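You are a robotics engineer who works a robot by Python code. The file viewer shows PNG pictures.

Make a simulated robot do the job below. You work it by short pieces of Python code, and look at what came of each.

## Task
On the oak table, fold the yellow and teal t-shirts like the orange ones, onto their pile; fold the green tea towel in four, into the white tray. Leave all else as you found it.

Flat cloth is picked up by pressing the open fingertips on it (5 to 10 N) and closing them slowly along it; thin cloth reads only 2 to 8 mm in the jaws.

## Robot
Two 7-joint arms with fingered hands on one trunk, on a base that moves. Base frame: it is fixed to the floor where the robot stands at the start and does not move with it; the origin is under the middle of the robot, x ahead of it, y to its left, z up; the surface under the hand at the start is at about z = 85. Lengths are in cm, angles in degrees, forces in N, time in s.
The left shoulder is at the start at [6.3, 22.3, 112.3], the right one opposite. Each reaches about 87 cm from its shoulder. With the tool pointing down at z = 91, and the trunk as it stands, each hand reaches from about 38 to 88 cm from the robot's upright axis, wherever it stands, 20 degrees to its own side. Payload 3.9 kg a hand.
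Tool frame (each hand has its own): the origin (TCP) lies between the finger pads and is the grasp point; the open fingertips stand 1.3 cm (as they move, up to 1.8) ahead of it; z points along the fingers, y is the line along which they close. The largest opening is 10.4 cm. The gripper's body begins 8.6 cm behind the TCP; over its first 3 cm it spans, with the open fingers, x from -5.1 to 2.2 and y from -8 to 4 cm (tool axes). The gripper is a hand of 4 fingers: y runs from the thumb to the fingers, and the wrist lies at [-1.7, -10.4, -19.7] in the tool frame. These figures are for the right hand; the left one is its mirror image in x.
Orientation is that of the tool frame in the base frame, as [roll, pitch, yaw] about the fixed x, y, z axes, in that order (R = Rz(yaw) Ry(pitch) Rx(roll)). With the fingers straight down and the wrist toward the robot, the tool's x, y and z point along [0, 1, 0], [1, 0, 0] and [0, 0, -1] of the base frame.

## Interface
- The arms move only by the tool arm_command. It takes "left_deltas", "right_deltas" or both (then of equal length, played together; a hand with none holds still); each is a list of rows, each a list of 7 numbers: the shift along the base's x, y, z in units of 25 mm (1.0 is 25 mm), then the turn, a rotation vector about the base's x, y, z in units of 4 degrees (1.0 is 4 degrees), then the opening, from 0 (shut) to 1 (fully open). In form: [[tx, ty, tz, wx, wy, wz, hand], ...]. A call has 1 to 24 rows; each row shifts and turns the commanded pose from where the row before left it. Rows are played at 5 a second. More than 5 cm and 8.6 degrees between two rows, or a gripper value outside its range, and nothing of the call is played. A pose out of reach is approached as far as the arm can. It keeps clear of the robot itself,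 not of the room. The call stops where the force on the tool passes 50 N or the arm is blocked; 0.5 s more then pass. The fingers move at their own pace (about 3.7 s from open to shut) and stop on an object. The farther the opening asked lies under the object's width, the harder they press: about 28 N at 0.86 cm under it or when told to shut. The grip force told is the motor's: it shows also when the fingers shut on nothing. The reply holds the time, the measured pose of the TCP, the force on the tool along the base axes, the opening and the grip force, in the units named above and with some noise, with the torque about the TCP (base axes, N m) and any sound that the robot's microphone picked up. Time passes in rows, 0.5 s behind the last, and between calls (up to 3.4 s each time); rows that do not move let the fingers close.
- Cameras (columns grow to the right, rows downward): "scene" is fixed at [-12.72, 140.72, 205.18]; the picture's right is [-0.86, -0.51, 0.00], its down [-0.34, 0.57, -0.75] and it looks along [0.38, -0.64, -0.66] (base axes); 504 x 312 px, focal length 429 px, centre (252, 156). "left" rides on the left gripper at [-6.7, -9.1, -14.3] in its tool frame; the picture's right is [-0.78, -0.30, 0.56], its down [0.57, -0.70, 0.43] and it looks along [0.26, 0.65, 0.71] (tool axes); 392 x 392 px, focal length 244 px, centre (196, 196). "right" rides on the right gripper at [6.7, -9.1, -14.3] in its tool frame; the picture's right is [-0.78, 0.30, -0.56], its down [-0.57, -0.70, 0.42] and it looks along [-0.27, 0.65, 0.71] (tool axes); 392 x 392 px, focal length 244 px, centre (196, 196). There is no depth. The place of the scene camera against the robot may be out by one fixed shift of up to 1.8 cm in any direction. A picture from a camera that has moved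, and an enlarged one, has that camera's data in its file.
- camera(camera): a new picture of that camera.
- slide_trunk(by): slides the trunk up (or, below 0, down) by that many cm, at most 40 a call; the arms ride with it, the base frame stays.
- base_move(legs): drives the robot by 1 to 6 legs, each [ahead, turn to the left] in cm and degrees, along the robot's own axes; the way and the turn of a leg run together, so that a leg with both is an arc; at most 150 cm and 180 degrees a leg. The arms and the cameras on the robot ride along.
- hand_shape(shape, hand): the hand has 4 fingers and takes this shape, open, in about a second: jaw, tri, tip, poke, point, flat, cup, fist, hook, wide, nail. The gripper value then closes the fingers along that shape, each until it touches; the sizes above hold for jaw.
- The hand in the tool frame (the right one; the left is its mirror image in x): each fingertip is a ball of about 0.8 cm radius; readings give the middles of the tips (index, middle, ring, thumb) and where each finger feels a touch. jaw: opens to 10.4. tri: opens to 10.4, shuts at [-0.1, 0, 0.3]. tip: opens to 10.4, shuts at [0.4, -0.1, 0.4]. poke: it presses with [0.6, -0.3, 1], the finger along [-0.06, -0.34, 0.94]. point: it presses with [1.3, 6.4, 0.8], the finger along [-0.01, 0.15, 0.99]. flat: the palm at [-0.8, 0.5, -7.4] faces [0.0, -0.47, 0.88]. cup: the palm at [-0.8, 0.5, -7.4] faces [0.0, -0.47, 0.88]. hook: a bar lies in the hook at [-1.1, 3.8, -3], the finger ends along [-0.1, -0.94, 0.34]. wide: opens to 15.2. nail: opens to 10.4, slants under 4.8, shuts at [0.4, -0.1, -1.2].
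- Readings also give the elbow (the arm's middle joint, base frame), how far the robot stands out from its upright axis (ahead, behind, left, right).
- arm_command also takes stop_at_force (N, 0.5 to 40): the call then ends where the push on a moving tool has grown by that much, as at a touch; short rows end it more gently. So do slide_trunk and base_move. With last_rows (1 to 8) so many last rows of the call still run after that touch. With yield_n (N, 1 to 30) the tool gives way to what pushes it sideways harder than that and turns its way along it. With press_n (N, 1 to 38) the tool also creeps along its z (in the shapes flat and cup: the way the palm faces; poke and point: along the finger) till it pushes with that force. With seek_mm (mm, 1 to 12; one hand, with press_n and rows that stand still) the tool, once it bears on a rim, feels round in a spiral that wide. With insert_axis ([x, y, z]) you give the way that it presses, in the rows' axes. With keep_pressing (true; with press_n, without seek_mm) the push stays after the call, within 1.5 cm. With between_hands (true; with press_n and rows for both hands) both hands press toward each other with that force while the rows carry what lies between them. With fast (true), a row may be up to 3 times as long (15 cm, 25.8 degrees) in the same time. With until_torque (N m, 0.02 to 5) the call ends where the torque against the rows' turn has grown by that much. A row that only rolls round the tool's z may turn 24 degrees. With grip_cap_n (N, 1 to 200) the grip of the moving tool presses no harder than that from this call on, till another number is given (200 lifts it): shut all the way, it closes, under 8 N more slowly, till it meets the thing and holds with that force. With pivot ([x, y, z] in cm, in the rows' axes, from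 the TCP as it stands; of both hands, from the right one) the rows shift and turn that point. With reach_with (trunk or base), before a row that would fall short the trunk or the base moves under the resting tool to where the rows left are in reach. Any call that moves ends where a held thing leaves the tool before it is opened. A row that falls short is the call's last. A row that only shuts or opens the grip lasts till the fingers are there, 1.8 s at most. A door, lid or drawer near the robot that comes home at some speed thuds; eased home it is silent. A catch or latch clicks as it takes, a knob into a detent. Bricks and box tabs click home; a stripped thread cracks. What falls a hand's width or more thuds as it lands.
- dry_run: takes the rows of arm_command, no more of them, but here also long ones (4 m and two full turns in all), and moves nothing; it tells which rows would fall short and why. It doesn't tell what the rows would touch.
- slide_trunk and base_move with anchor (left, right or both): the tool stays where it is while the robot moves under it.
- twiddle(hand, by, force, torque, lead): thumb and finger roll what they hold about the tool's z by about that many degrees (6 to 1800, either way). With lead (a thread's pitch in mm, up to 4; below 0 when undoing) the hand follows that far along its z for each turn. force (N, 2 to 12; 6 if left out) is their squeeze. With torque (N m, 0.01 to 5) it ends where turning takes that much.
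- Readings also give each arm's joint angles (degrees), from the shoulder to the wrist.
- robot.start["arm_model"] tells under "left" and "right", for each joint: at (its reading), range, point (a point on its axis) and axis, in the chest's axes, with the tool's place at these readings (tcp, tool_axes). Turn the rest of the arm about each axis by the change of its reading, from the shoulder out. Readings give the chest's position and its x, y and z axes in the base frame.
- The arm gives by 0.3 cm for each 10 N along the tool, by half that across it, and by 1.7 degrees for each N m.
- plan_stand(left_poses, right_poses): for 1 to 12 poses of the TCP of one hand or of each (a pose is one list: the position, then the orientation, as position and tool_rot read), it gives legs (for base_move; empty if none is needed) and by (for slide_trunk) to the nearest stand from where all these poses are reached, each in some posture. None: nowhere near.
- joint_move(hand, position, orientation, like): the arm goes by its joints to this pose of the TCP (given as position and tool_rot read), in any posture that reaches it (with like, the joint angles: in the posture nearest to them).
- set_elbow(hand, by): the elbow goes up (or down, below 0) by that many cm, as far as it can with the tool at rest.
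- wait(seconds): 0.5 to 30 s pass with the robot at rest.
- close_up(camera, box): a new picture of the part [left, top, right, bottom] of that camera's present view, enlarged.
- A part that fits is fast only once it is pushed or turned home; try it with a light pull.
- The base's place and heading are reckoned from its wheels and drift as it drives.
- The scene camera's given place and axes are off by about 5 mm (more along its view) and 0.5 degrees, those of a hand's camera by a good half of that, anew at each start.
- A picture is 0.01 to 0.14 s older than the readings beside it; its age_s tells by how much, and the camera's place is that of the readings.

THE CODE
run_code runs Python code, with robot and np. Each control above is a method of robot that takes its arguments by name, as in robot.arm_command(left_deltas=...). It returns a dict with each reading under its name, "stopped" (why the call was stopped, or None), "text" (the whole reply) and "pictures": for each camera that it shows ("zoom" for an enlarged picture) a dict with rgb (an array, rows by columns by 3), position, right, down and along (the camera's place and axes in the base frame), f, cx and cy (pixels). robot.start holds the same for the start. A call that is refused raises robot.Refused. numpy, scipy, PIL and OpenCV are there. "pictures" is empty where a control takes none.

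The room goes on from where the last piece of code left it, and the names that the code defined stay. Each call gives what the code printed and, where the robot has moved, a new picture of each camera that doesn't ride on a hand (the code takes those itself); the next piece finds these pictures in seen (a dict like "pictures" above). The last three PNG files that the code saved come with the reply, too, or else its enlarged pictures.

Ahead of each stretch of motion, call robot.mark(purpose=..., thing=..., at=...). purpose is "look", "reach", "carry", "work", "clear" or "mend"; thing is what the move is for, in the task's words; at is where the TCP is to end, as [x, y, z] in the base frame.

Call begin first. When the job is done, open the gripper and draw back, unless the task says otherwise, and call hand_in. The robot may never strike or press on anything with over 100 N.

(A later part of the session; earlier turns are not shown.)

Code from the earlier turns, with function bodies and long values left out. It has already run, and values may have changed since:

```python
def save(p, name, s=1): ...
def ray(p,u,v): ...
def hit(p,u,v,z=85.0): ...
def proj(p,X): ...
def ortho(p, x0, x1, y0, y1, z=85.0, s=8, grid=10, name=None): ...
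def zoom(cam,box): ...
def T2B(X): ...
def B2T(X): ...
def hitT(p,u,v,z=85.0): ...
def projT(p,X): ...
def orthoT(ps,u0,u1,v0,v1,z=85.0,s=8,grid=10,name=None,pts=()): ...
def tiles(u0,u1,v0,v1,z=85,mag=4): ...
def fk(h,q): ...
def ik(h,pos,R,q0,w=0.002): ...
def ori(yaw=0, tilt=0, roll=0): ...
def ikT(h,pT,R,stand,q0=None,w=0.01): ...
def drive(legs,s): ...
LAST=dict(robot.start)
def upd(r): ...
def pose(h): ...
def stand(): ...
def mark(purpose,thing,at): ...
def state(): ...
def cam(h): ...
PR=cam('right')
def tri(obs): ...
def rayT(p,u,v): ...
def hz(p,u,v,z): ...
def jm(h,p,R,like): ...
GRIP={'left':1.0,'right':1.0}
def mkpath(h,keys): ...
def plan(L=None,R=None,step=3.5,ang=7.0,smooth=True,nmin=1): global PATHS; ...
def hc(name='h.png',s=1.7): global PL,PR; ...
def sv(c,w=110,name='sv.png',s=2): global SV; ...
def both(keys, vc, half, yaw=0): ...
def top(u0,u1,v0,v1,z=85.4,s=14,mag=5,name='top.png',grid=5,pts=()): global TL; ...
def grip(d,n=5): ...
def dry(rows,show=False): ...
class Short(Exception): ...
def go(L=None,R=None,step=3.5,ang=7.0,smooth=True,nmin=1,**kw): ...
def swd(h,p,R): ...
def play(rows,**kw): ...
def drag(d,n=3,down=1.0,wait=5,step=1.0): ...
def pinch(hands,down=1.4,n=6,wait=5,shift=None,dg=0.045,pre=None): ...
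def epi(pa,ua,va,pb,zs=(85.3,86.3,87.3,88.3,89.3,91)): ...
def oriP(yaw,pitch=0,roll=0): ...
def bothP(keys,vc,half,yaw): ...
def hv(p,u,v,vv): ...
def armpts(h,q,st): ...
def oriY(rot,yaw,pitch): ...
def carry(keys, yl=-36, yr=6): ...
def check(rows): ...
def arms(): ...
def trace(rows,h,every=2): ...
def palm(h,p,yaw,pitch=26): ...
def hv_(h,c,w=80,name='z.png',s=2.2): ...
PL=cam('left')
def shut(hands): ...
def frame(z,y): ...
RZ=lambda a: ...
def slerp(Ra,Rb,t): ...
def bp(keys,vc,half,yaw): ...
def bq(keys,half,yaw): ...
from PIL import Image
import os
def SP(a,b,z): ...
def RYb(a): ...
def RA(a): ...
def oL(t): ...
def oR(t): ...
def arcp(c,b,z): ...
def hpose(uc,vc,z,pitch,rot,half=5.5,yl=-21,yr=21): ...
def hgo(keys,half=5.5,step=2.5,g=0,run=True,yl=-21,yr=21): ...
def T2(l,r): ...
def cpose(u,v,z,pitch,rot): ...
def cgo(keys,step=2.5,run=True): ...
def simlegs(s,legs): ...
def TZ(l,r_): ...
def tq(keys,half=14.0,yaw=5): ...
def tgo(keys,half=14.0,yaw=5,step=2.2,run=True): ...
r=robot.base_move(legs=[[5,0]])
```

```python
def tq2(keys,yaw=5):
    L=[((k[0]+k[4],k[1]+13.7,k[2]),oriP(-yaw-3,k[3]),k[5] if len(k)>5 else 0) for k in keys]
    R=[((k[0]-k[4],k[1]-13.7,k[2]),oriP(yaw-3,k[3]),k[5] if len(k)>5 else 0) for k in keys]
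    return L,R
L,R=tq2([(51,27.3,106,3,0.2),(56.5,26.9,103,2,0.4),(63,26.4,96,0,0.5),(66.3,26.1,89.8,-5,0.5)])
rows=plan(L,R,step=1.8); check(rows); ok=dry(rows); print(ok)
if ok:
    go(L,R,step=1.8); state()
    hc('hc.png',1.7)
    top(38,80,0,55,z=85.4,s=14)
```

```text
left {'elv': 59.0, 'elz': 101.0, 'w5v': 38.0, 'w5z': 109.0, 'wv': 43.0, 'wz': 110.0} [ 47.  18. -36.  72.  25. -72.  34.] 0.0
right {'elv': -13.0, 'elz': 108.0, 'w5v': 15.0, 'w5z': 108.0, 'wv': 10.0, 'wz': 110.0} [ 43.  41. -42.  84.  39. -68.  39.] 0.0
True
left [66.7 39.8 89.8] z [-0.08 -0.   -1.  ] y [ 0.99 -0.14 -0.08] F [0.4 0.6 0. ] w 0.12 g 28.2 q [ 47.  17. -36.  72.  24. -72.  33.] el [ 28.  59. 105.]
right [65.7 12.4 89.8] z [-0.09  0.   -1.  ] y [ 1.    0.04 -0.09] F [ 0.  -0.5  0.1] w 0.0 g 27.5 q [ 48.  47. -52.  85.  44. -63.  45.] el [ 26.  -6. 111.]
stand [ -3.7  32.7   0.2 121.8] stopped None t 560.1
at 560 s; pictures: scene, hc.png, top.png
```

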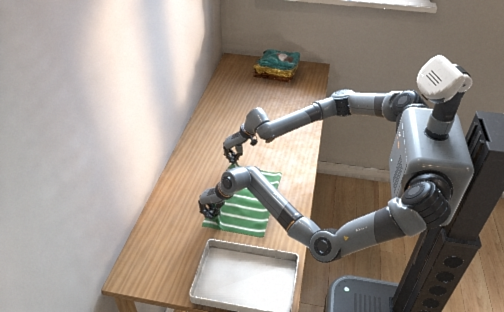

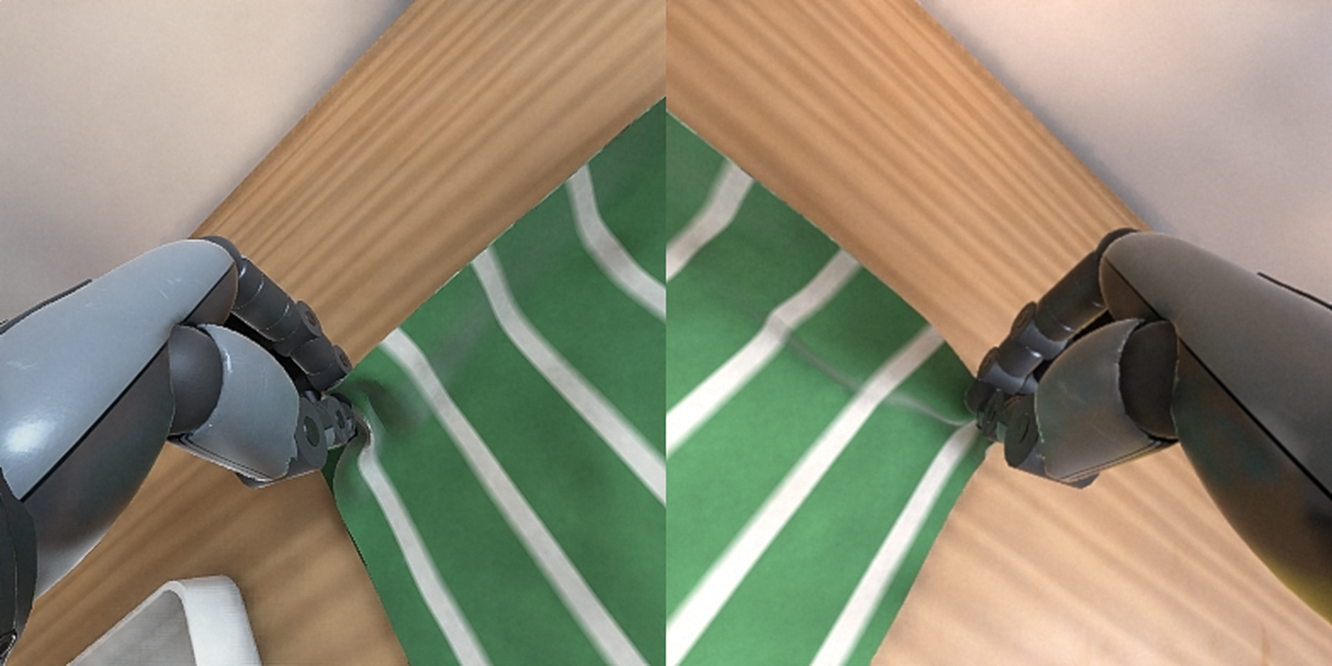

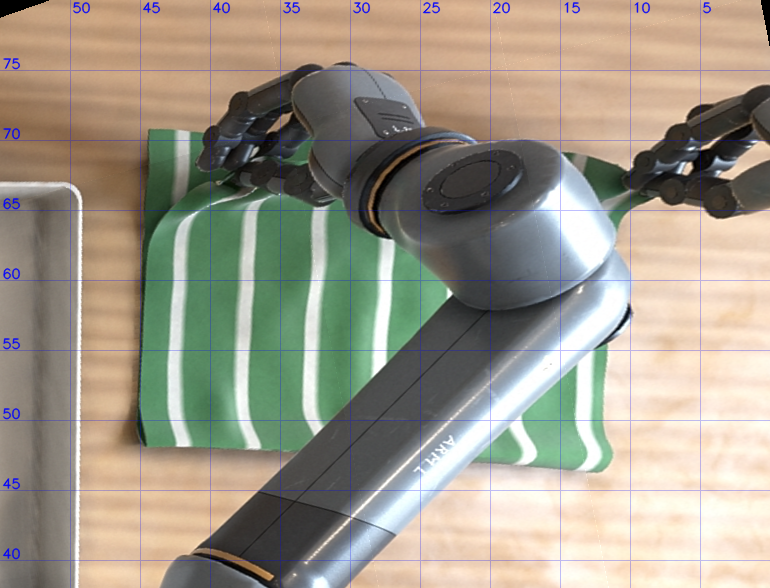

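```python
L,R=tq2([(67.6,26.1,87.8,-6,0.5)]); go(L,R,step=1.2)
mark('clear','green tea towel',(66,44,97))
grip({'left':0.28,'right':0.28},4)
L=[((68.5,40,91),oriP(-8,-3),0.28),((63,46,98),oriP(-35,0),0.26)]
R=[((67.5,12.4,91),oriP(2,-3),0.28),((64,18,99),oriP(30,5),0.26)]
rows=plan(L,R,step=2.8); check(rows); ok=dry(rows); print(ok)
if ok:
    go(L,R,step=2.8); state()
    hc('hc.png',1.7)
    top(38,80,0,55,z=85.5,s=14)
    orthoT([PL,PR],42,78,5,50,z=85.5,s=16,grid=2,name='o.png')
```

```text
left {'elv': 57.0, 'elz': 105.0, 'w5v': 38.0, 'w5z': 107.0, 'wv': 43.0, 'wz': 108.0} [ 41.  32. -25.  93.  47. -77.   3.] 0.0
right {'elv': -8.0, 'elz': 110.0, 'w5v': 14.0, 'w5z': 106.0, 'wv': 10.0, 'wz': 108.0} [ 51.  54. -48.  99.  56. -57.  22.] 0.0
True
left [63.1 45.9 98. ] z [-0.    0.01 -1.  ] y [ 0.82 -0.57 -0.01] F [0.3 0.3 0. ] w 2.81 g 0.1 q [ 41.  32. -26.  94.  47. -77.   4.] el [ 25.  67. 106.]
right [64.1 18.  98.9] z [ 0.09  0.   -1.  ] y [0.86 0.5  0.08] F [ 0.2 -0.6  0. ] w 2.81 g 0.1 q [ 51.  54. -48. 100.  56. -57.  23.] el [ 25.  -8. 114.]
stand [ -3.7  32.7   0.2 121.8] stopped None t 564.8
at 565 s; pictures: scene, hc.png, top.png, o.png
```

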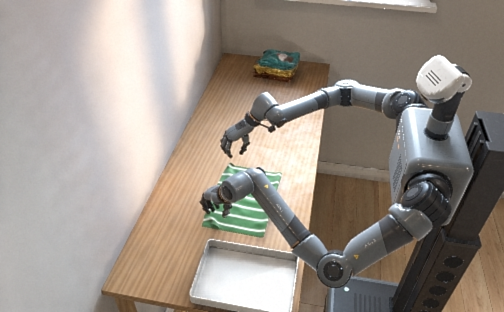

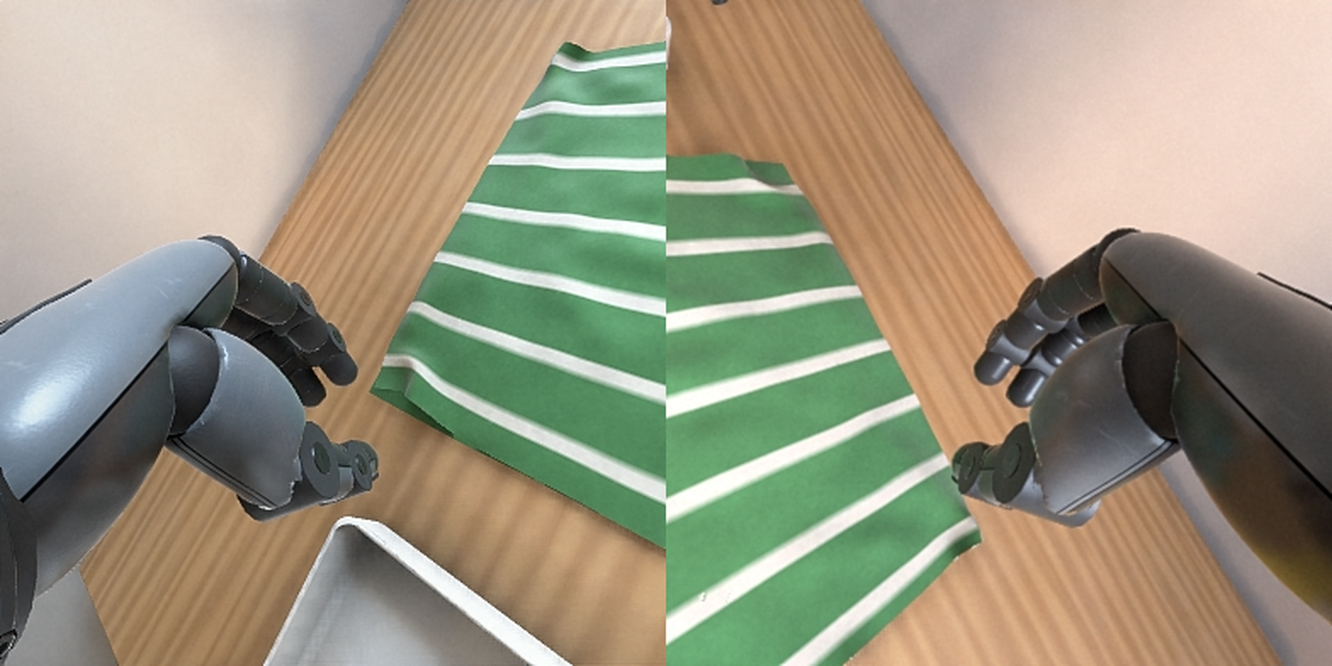

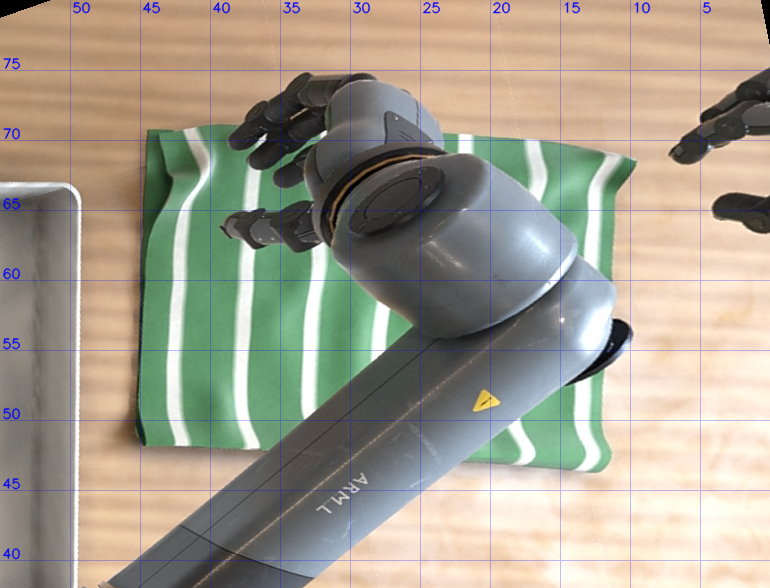

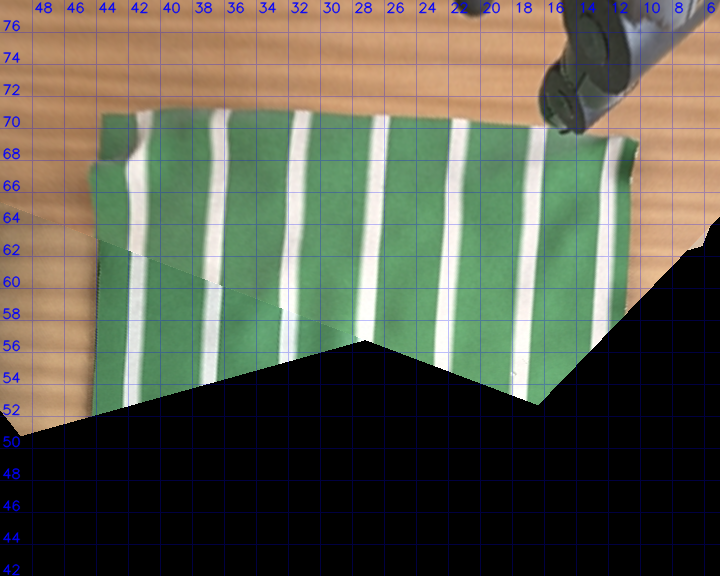

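```python
hv_('left',(68.5,42.5,85.8),70,'z.png',1.8)
sv((68,43,86),36,'sv.png',1.5)
PLk=PL
zt=zoom('scene',[185,230,310,308]); save(zt,'t.png',2)
print(zt['position'],SV['position'])
```

```text
left [234. 230.]
[-12.72 140.72 205.18] [-12.72 140.72 205.18]
at 565 s; pictures: z.png, sv.png, t.png
```

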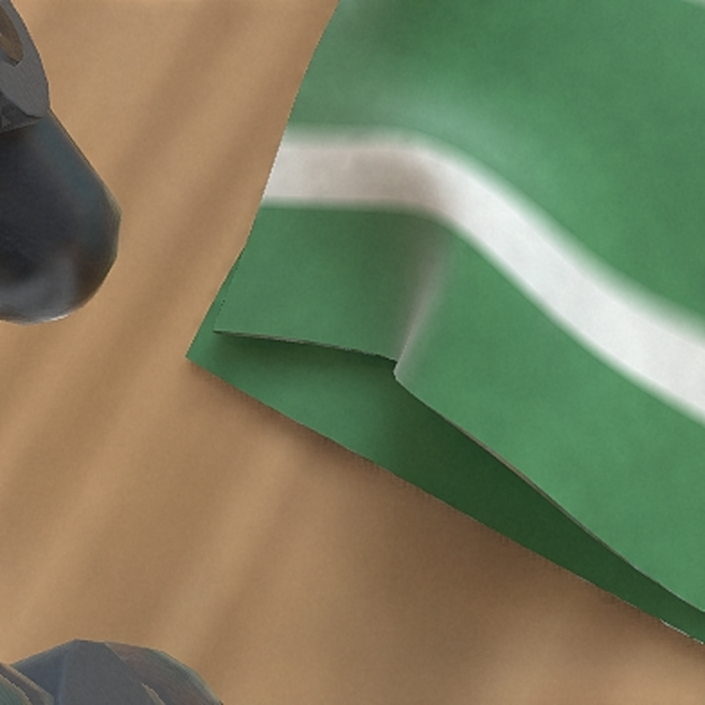

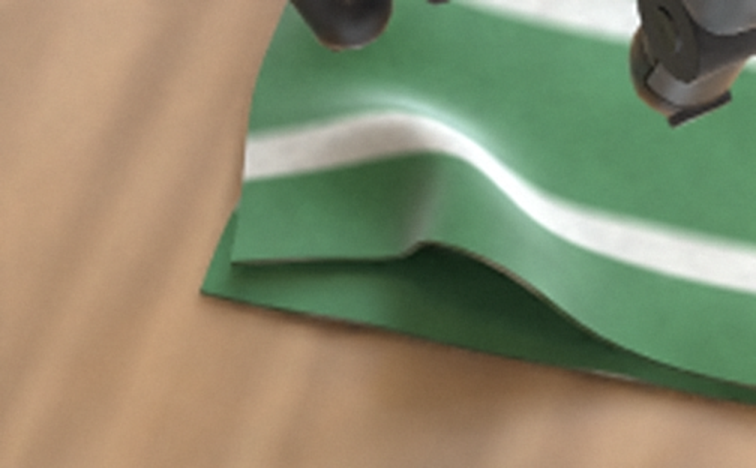

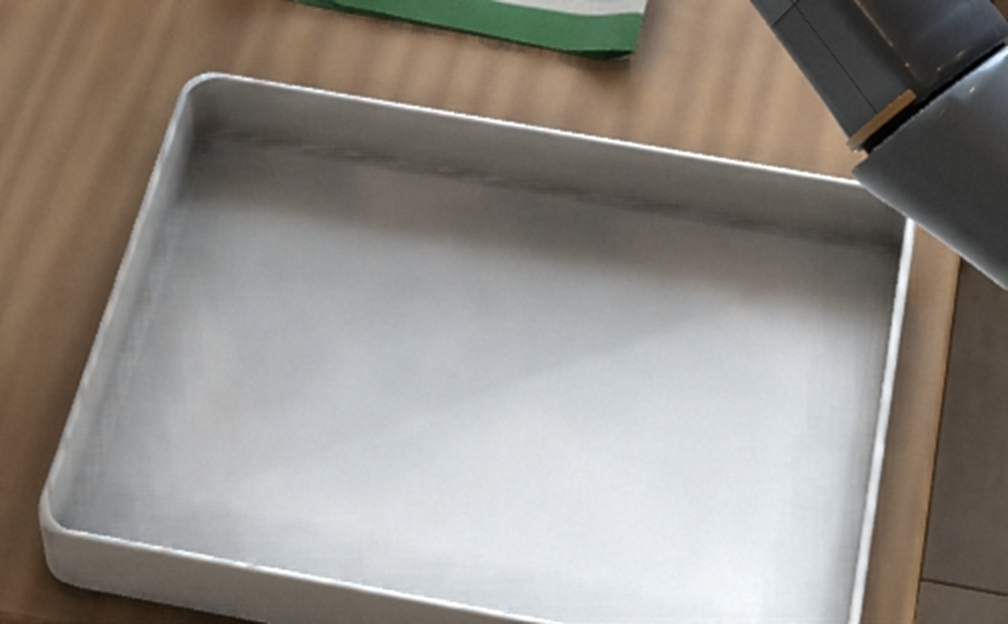

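```python
mark('reach','green tea towel',(68.3,43.3,89))
r=robot.base_move(legs=[[5,0]]); upd(r); state()
AX=np.array([np.cos(np.radians(-3)),np.sin(np.radians(-3)),0]); Bv=np.array([-AX[1],AX[0],0])
R0R=oriP(85,10); R0L=oriP(-92,14)
L=[((58,50,97),oriP(-65,8),0.24),((50.8,44.2,92),R0L,0.22),((50.8,43.9,89.3),R0L,0.22)]
R=[((70,27,97),oriP(55,8),0.24),((68.3,40,93),oriP(80,10),0.22),((68.2,43.1,89.3),R0R,0.22)]
rows=plan(L,R,step=3); check(rows); ok=dry(rows); print(ok)
# preview of the fold
def foldkeys(pL,pR,eL,eR,tl=28,tr=38):
    L=[];R=[]
    for t in [25,55,90,125,150,168]:
        k=t/168; c=(1-np.cos(np.radians(t)))/(1-np.cos(np.radians(168))); s=np.sin(np.radians(t))
        for out,p0,p1,R0,tt in ((L,pL,eL,R0L,tl),(R,pR,eR,R0R,tr)):
            p=np.array(p0,float)+(np.array(p1,float)-np.array(p0,float))*c
            p[2]=86.6+(p1[2]-86.6-11*np.sin(np.radians(168)))*k+11*s
            out.append((p,RA(tt*k)@R0,0))
    return L,R
L2,R2=foldkeys((50.8,43.9,86.4),(68.2,43.1,86.4),(49.3,15.5,89.3),(66.8,14.6,89.3))
print(L2[-1][1][:,2],R2[-1][1][:,2])
rows2=plan(L+L2,R+R2,step=6,ang=12); check(rows2); 
try: print(dry(rows2))
except Exception as e: print(e)
```

```text
left [68.4 46.1 97.6] z [-0.01  0.   -1.  ] y [ 0.82 -0.57 -0.01] F [ 0.4  0.6 -1. ] w 2.81 g 0.0 q [ 41.  32. -26.  93.  47. -77.   4.] el [ 30.  67. 106.]
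right [69.5 18.2 98.7] z [ 0.08  0.   -1.  ] y [0.86 0.5  0.07] F [ 1.  -0.4  0. ] w 2.81 g 0.1 q [ 51.  54. -48. 100.  56. -57.  23.] el [ 30.  -8. 114.]
stand [  1.4  32.6   0.6 121.8] stopped None t 566.4
left {'elv': 66.0, 'elz': 102.0, 'w5v': 49.0, 'w5z': 111.0, 'wv': 53.0, 'wz': 109.0} [ 17.  43. -27. 121.  67. -74. -50.] 0.0
right {'elv': -8.0, 'elz': 113.0, 'w5v': 16.0, 'w5z': 111.0, 'wv': 12.0, 'wz': 109.0} [ 67.  16. -59.  59.  81. -53. -43.] 0.0
True
[ 0.27  0.45 -0.85] [ 0.21  0.6  -0.77]
left {'elv': 48.0, 'elz': 102.0, 'w5v': 15.0, 'w5z': 110.0, 'wv': 16.0, 'wz': 109.0} [ 59.   0. -65.  82.  44. -87. -17.] 0.0
right {'elv': -8.0, 'elz': 106.0, 'w5v': -4.0, 'w5z': 104.0, 'wv': -6.0, 'wz': 98.0} [ 39.  38. -18.  56. 120. -75. -93.] 0.1
True
at 566 s; pictures: scene
```

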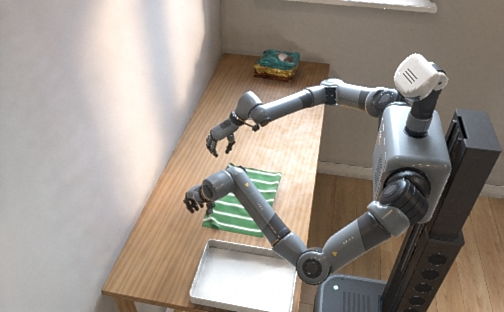

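```python
go(L,R,step=3); state()
hc('hc.png',1.7)
tp={}
for h in ('left','right'):
    p,Rm=pose(h); tp[h]=(Rm@np.array(LAST[h+'_fingertips']).T).T+p; print(h,tp[h])
orthoT([PL],44,60,34,52,z=85.5,s=30,grid=2,name='a.png',pts=[t[:2] for t in tp['left']]); a=Image.open('a.png').copy()
orthoT([PR],60,76,34,52,z=85.5,s=30,grid=2,name='a.png',pts=[t[:2] for t in tp['right']]); b=Image.open('a.png').copy()
im=Image.new('RGB',(a.width*2,a.height)); im.paste(a,(0,0)); im.paste(b,(a.width,0)); im.save('oo.png'); os.remove('a.png')
```

```text
left [50.4 43.9 89.5] z [ 0.24 -0.   -0.97] y [-0.04 -1.   -0.01] F [ 0.2  0.3 -0.5] w 2.38 g 0.1 q [ 17.  44. -27. 122.  67. -73. -49.] el [ 19.  74. 102.]
right [67.8 43.1 89.6] z [ 0.17 -0.   -0.98] y [0.08 1.   0.01] F [ 0.  -0.5  0.5] w 2.46 g 0.0 q [ 67.  17. -60.  61.  81. -53. -41.] el [ 38.  11. 113.]
stand [  1.3  32.6   0.6 121.8] stopped None t 569.0
left [[49.61 41.93 88.99]
 [51.51 42.02 89.4 ]
 [53.32 41.83 90.24]
 [50.59 45.93 89.27]]
right [[67.28 45.14 89.14]
 [69.07 44.95 89.38]
 [70.99 44.85 89.98]
 [67.68 41.13 89.39]]
at 569 s; pictures: scene, hc.png, oo.png
```

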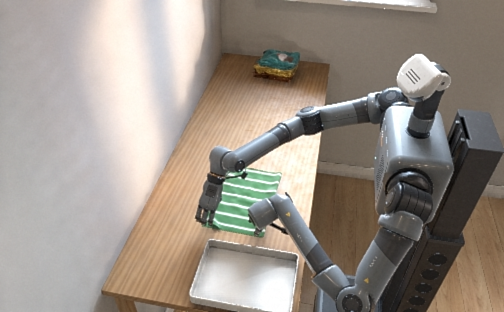

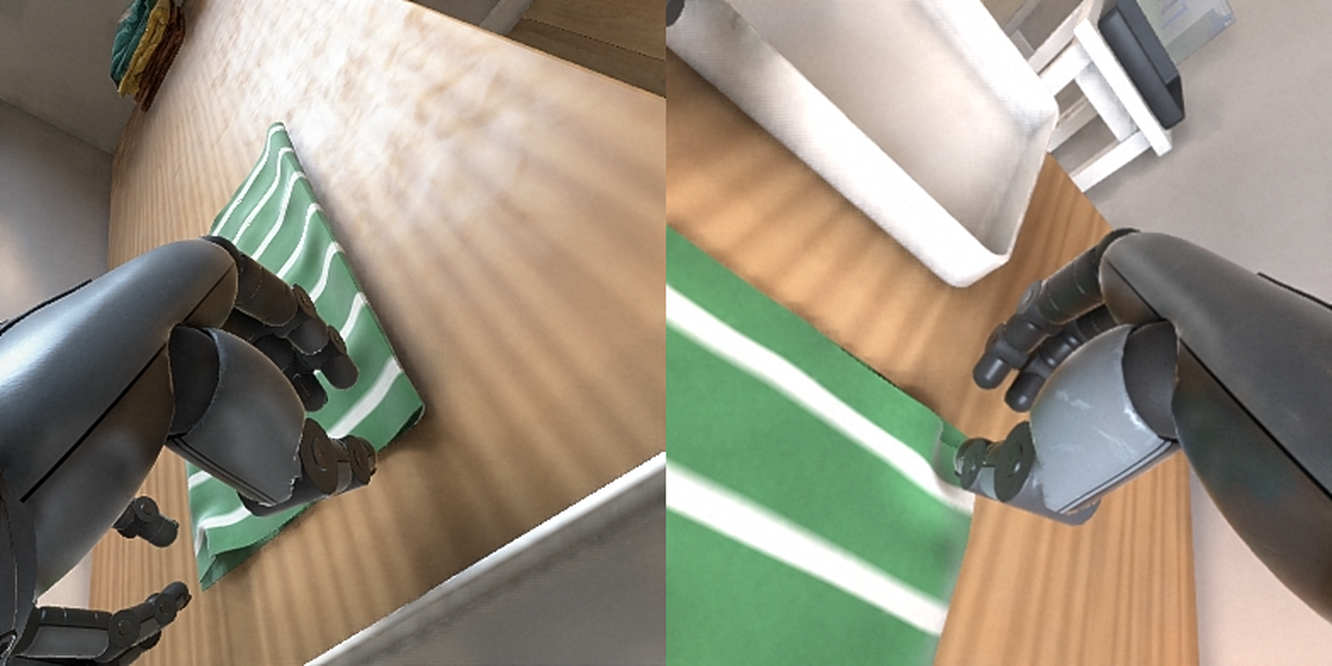

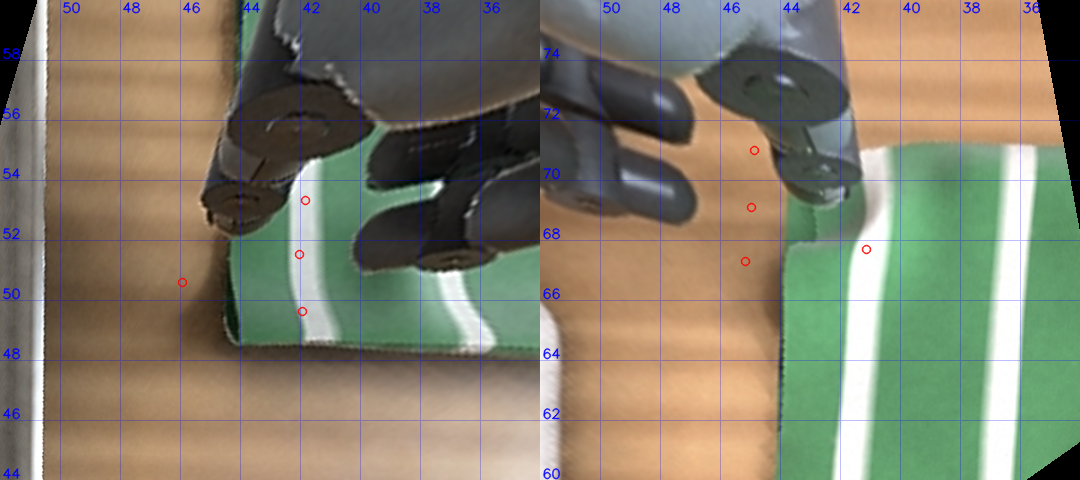

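```python
go([((50.9,43.9,88.1),R0L,0.22)],[((68.1,43.1,88.1),R0R,0.22)],step=1.5)
pinch(['left','right'],down=1.4,n=6)
hc('hc.png',1.7)
top(38,80,0,55,z=85.5,s=14)
orthoT([PL],42,76,5,50,z=85.5,s=16,grid=2,name='o.png')
```

```text
['stopped in row 11 (left hand): the held thing left the tool; the commanded pose is now the measured one']
STOPPED stopped in row 11 (left hand): the held thing left the tool; the commanded pose is now the measured one
left [51.4 43.7 86.6] z [ 0.25 -0.01 -0.97] y [-0.03 -1.   -0.  ] F [ 0.1 -0.6  2.5] w 0.61 g 17.5 q [ 17.  42. -29. 118.  65. -70. -52.] el [ 19.  73. 101.]
right [68.5 43.2 86.3] z [ 0.17  0.01 -0.98] y [0.09 1.   0.02] F [ 0.3 -0.6  0.6] w 0.7 g 17.4 q [ 66.  12. -60.  53.  82. -50. -47.] el [ 37.  13. 112.]
stand [  1.3  32.6   0.6 121.8] stopped stopped in row 11 (left hand): the held thing left the tool; the commanded pose is now the measured one t 574.1
Traceback (most recent call last):
  File "code192", line 2, in <module>
    pinch(['left','right'],down=1.4,n=6)
    ~~~~~^^^^^^^^^^^^^^^^^^^^^^^^^^^^^^^
  File "code34", line 13, in pinch
    r=play(rows,press_n=n); state(); return r
  File "code26", line 10, in play
    print('STOPPED',r['stopped']); state(); raise Short()
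                                            ^^^^^^^^^^^^^
Short
at 574 s; pictures: scene
```

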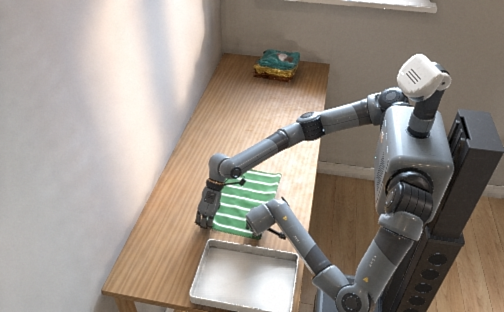

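```python
print(GRIP)
hv_('left',(51.4,43.7,86.3),120,'z.png',2)
hv_('right',(68.5,43.2,86.3),120,'z2.png',2)
sv((60,44,87),70,'sv.png',2)
```

```text
{'left': 0.0, 'right': 0.0}
left [201. 245.]
right [194. 246.]
at 574 s; pictures: z.png, z2.png, sv.png
```

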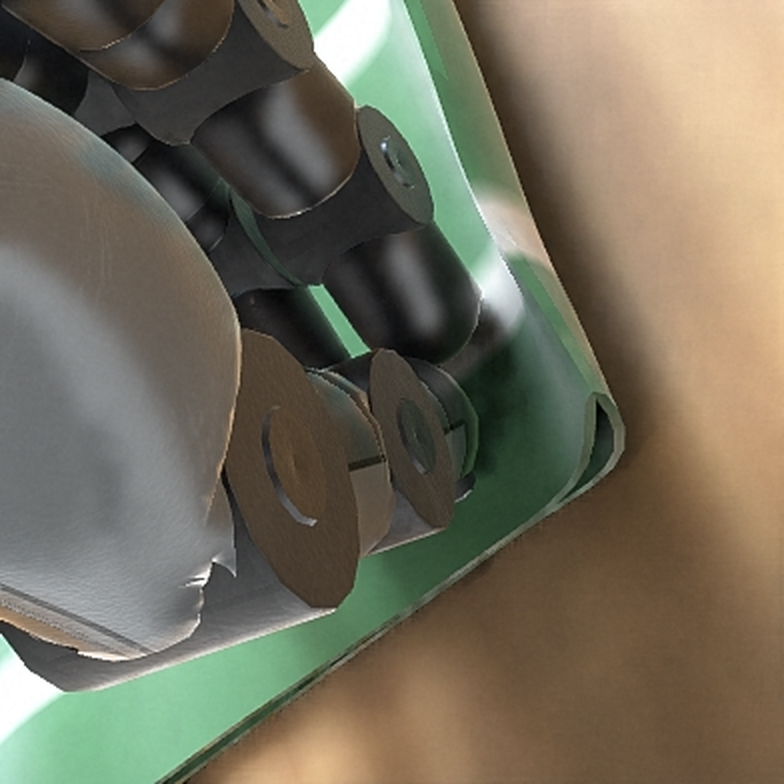

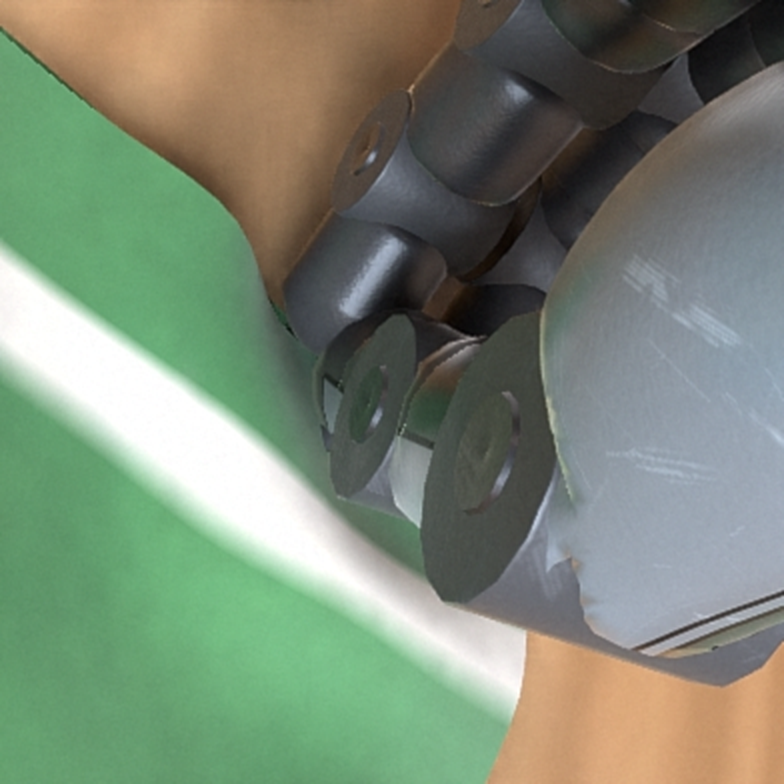

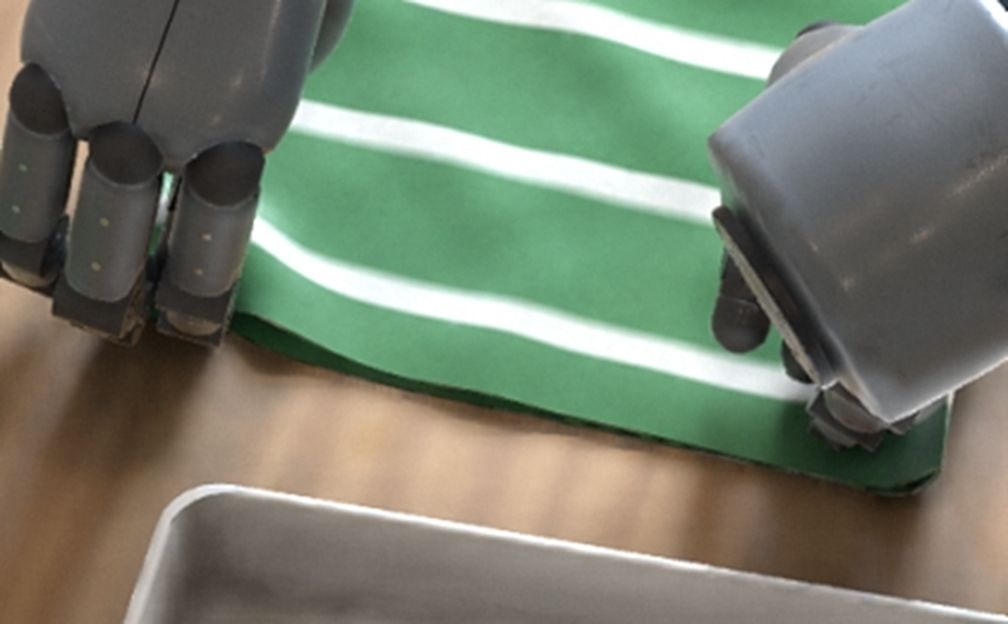

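```python
pl=cam('left'); pr=cam('right')
orthoT([pl],44,60,36,52,z=85.4,s=30,grid=2,name='a.png'); a=Image.open('a.png').copy()
orthoT([pr],60,76,36,52,z=85.4,s=30,grid=2,name='a.png'); b=Image.open('a.png').copy()
im=Image.new('RGB',(a.width*2,a.height)); im.paste(a,(0,0)); im.paste(b,(a.width,0)); im.save('oo.png'); os.remove('a.png')
top(38,80,0,55,z=85.5,s=14)
print(LAST['left_fingertips'],LAST['right_fingertips'],LAST.get('left_touch'),LAST.get('right_touch'))
```

```text
[[-0.6, 0.8, 0.16], [1.1, 0.78, 0.28], [3.03, 0.79, 0.06], [-0.06, -0.25, -0.04]] [[0.74, 0.86, 0.22], [-1.08, 0.85, 0.23], [-2.93, 0.79, 0.1], [-0.06, -0.04, -0.05]] [[-1.16, 1.0, 1.32], None, None, None] [[1.19, 0.97, 1.18], None, None, None]
at 574 s; pictures: oo.png, top.png
```

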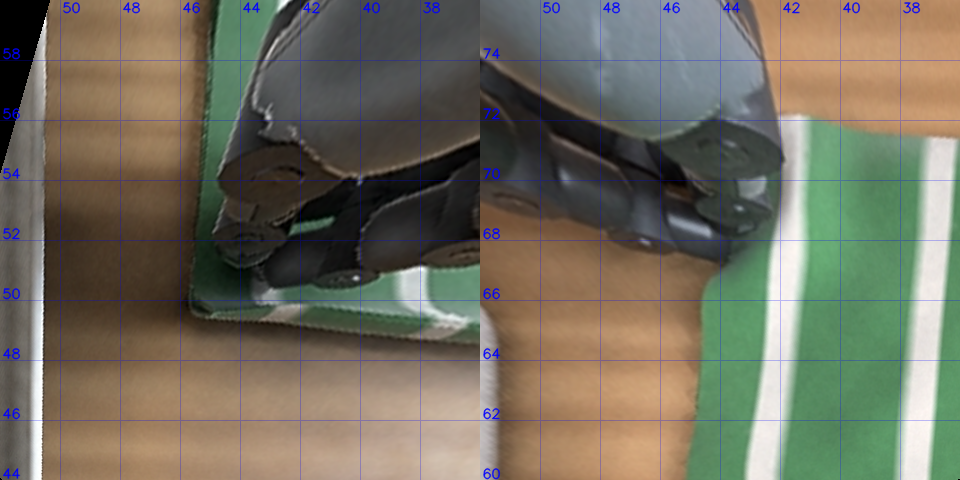

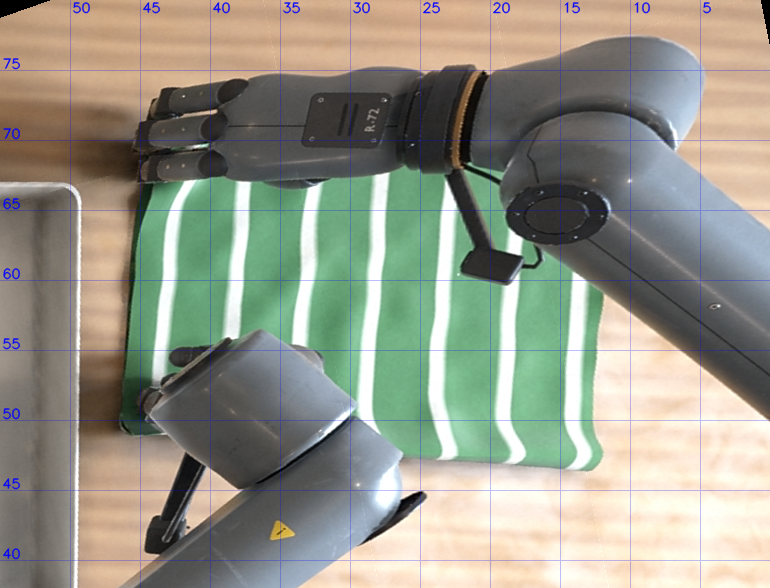

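```python
mark('mend','green tea towel',(52,44.8,88.2))
R0L=ori(-93,6)
RRc=pose('right')[1]
try:
    go([((51.5,43.9,88.2),oriP(-92,10),0.05),((52,44.7,88.6),R0L,0.27)],[((68.5,43.2,86.9),RRc,0),((68.5,43.0,88.4),RRc,0)],step=0.7)
except Short: pass
state()
hv_('left',(52,44.7,86),130,'z.png',1.8)
hv_('right',(68.5,43.2,87.5),130,'z2.png',1.8)
sv((66,44,87),50,'sv.png',1.6)
```

```text
['stopped in row 2 (right hand): the held thing left the tool; the commanded pose is now the measured one']
STOPPED stopped in row 2 (right hand): the held thing left the tool; the commanded pose is now the measured one
left [51.4 43.8 87.3] z [ 0.22 -0.   -0.98] y [-0.03 -1.   -0.01] F [ 0.6  0.5 -0.3] w 0.29 g 0.2 q [ 18.  42. -29. 117.  67. -72. -51.] el [ 20.  73. 102.]
right [68.6 43.2 86.5] z [ 0.17  0.01 -0.98] y [0.09 1.   0.02] F [ 0.4 -0.7  1. ] w 0.0 g 0.1 q [ 66.  12. -60.  53.  82. -50. -47.] el [ 37.  13. 112.]
stand [  1.3  32.6   0.6 121.8] stopped stopped in row 2 (right hand): the held thing left the tool; the commanded pose is now the measured one t 574.7
left [51.4 43.8 87.3] z [ 0.22 -0.   -0.98] y [-0.03 -1.   -0.01] F [ 0.6  0.5 -0.3] w 0.29 g 0.2 q [ 18.  42. -29. 117.  67. -72. -51.] el [ 20.  73. 102.]
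right [68.6 43.2 86.5] z [ 0.17  0.01 -0.98] y [0.09 1.   0.02] F [ 0.4 -0.7  1. ] w 0.0 g 0.1 q [ 66.  12. -60.  53.  82. -50. -47.] el [ 37.  13. 112.]
stand [  1.3  32.6   0.6 121.8] stopped stopped in row 2 (right hand): the held thing left the tool; the commanded pose is now the measured one t 574.7
left [209. 261.]
right [202. 243.]
at 575 s; pictures: scene, z.png, z2.png, sv.png
```

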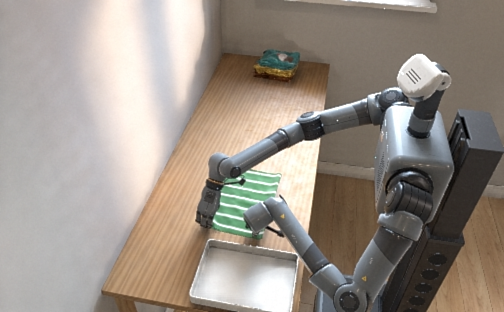

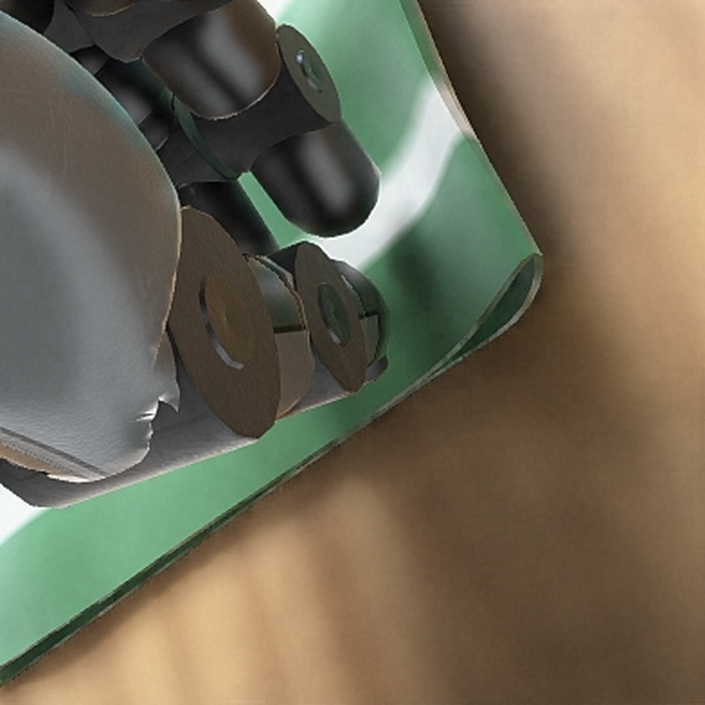

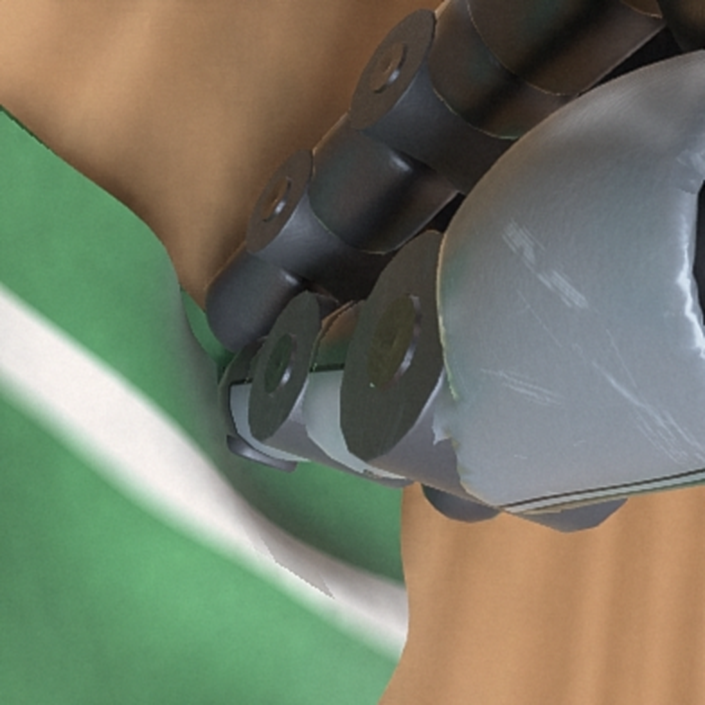

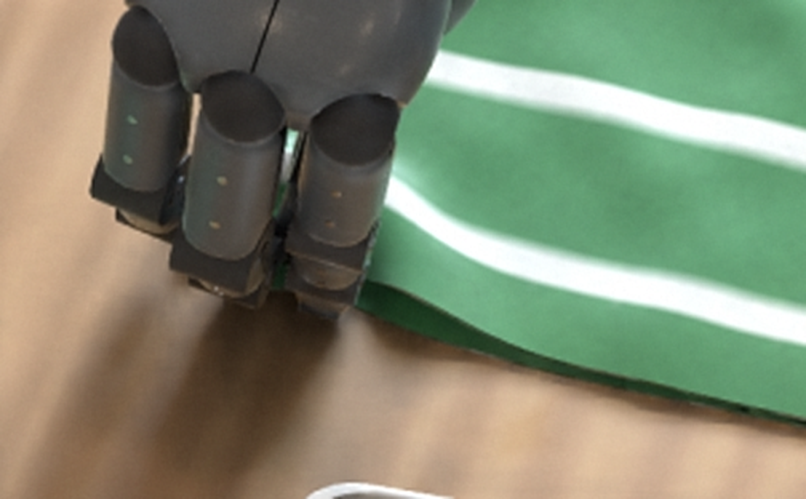

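```python
R0R=ori(86,2)
L=[((51.7,44.2,88.4),oriP(-92,7),0.15),((52,44.7,88.6),R0L,0.27),((52,44.7,88.2),R0L,0.27)]
R=[((68.8,43.2,88.2),oriP(85,6),0.12),((69.2,43.4,88.7),R0R,0.27),((69.2,43.4,88.2),R0R,0.27)]
rows=plan(L,R,step=0.8); check(rows); ok=dry(rows); print(ok)
if ok:
    go(L,R,step=0.8); state()
    hc('hc.png',1.7)
    tp={}
    for h in ('left','right'):
        p,Rm=pose(h); tp[h]=(Rm@np.array(LAST[h+'_fingertips']).T).T+p; print(h,tp[h])
    orthoT([PL],44,60,34,52,z=85.5,s=30,grid=2,name='a.png',pts=[t[:2] for t in tp['left']]); a=Image.open('a.png').copy()
    orthoT([PR],60,76,34,52,z=85.5,s=30,grid=2,name='a.png',pts=[t[:2] for t in tp['right']]); b=Image.open('a.png').copy()
    im=Image.new('RGB',(a.width*2,a.height)); im.paste(a,(0,0)); im.paste(b,(a.width,0)); im.save('oo.png'); os.remove('a.png')
    sv((66,44,87),50,'sv.png',1.6)
```

```text
left {'elv': 72.0, 'elz': 102.0, 'w5v': 51.0, 'w5z': 109.0, 'wv': 54.0, 'wz': 107.0} [ 25.  40. -25. 105.  84. -81. -54.] 0.0
right {'elv': 13.0, 'elz': 112.0, 'w5v': 36.0, 'w5z': 108.0, 'wv': 32.0, 'wz': 106.0} [ 77.   0. -50.  22.  93. -62. -63.] 0.7
True
left [52.  44.7 88.2] z [-0.01 -0.11 -0.99] y [-0.05 -0.99  0.11] F [0.4 0.4 0.1] w 2.93 g 0.1 q [ 24.  40. -25. 106.  84. -80. -54.] el [ 23.  72. 102.]
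right [69.  43.3 88.1] z [ 0.03  0.03 -1.  ] y [0.07 1.   0.03] F [ 0.2 -0.6  0.1] w 2.87 g 0.1 q [ 76.  -0. -48.  23.  90. -61. -63.] el [ 37.  20. 116.]
stand [  1.3  32.6   0.6 121.8] stopped None t 577.2
left [[50.98 42.62 88.09]
 [52.96 42.41 88.09]
 [54.99 42.35 88.48]
 [52.15 47.04 87.78]]
right [[68.21 45.57 87.77]
 [70.3  45.39 87.76]
 [72.23 45.24 88.24]
 [68.82 41.   87.69]]
at 577 s; pictures: scene, hc.png, oo.png, sv.png
```

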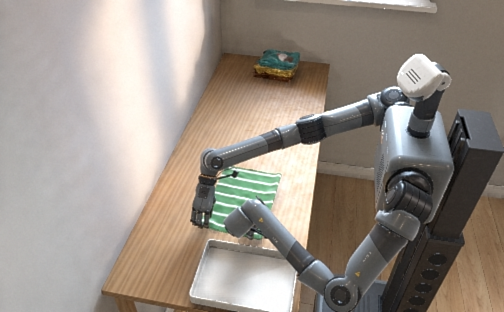

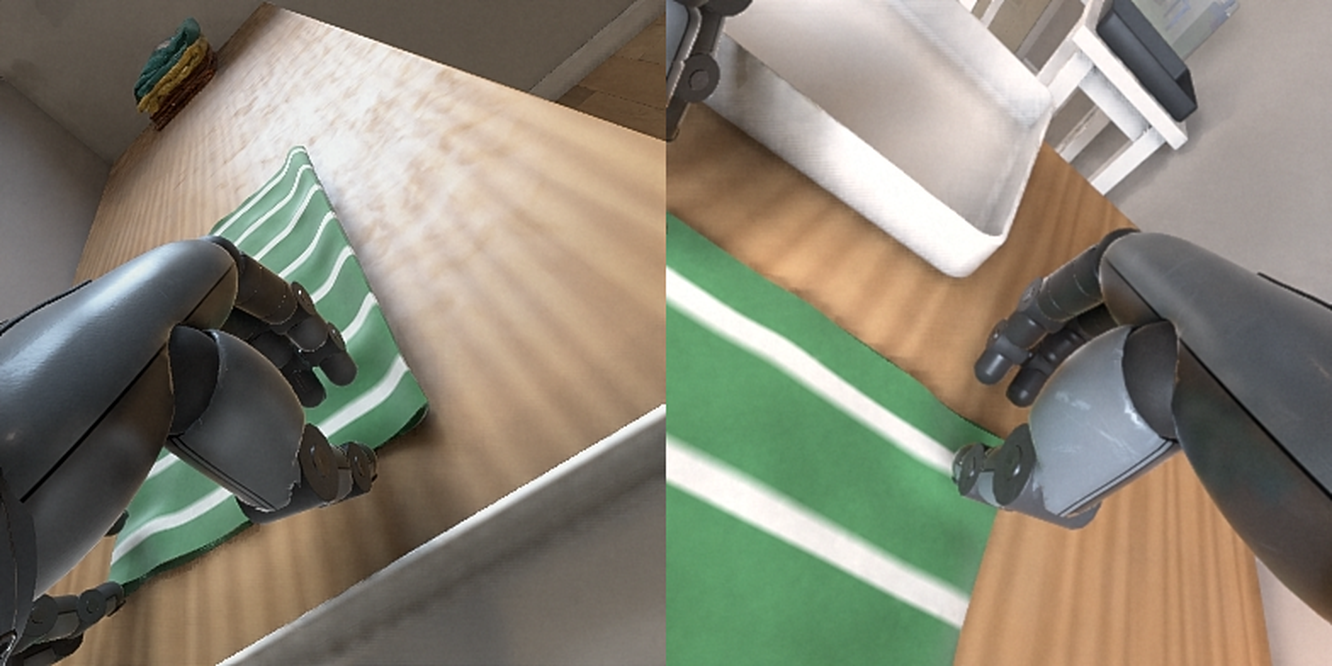

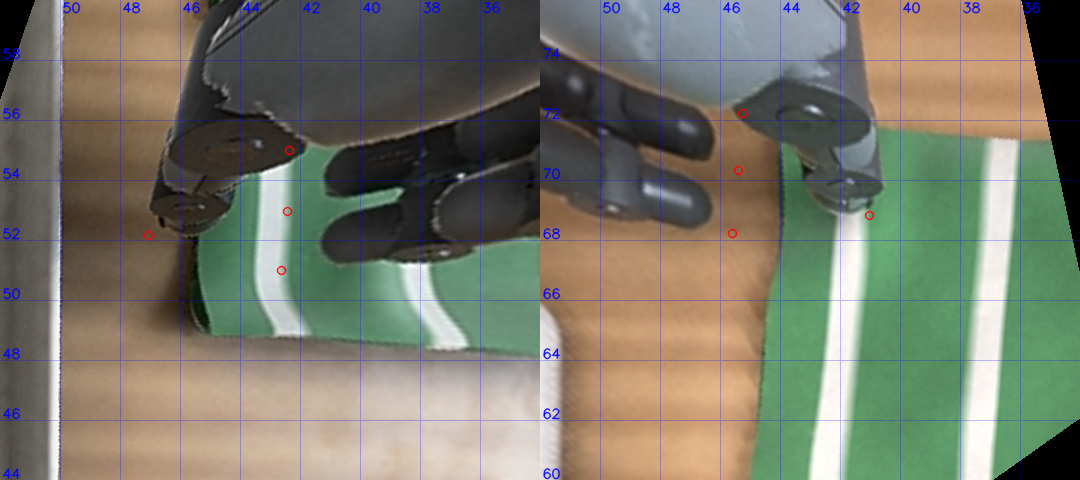

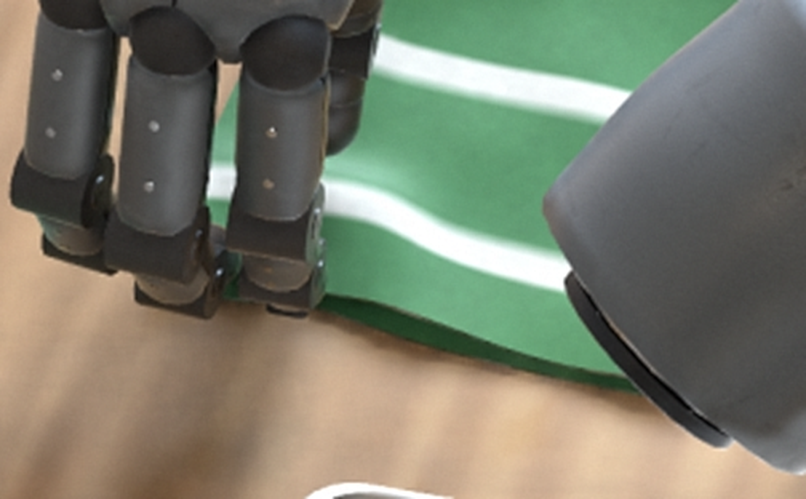

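```python
go([((51.8,44.6,87.8),R0L,0.27)],[((68.5,43.2,87.7),R0R,0.27)],step=1.0)
try:
    pinch(['left','right'],down=1.1,n=8,dg=0.035)
except Short: pass
hv_('left',(52,44.7,86),130,'z.png',1.8)
hv_('right',(68.5,43.2,86.5),130,'z2.png',1.8)
sv((60,44,87),70,'sv.png',1.6)
```

```text
1 rows: ['right hand would fall short: row 1 (row 1: the arm is stretched; short by 0.5 cm and 2.0 degrees; the last pose is in reach with the trunk moved by -5.0 cm; with reach_with the robot looks for a place from which the rows are in reach)']
Traceback (most recent call last):
  File "code197", line 1, in <module>
    go([((51.8,44.6,87.8),R0L,0.27)],[((68.5,43.2,87.7),R0R,0.27)],step=1.0)
    ~~^^^^^^^^^^^^^^^^^^^^^^^^^^^^^^^^^^^^^^^^^^^^^^^^^^^^^^^^^^^^^^^^^^^^^^
  File "code19", line 27, in go
    if not dry(rows): raise Short()
                      ^^^^^^^^^^^^^
Short
at 577 s; pictures: scene
```

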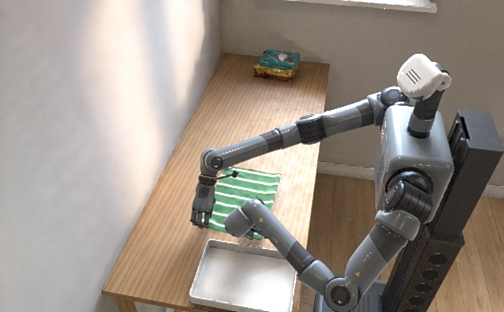

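```python
print(state())
hc('h.png',1.7)
```

```text
left [52.  44.7 88.2] z [-0.01 -0.11 -0.99] y [-0.05 -0.99  0.11] F [0.4 0.4 0.1] w 2.93 g 0.1 q [ 24.  40. -25. 106.  84. -80. -54.] el [ 23.  72. 102.]
right [69.  43.3 88.1] z [ 0.03  0.03 -1.  ] y [0.07 1.   0.03] F [ 0.2 -0.6  0.1] w 2.87 g 0.1 q [ 76.  -0. -48.  23.  90. -61. -63.] el [ 37.  20. 116.]
stand [  1.3  32.6   0.6 121.8] stopped None t 577.2
None
at 577 s; pictures: h.png
```

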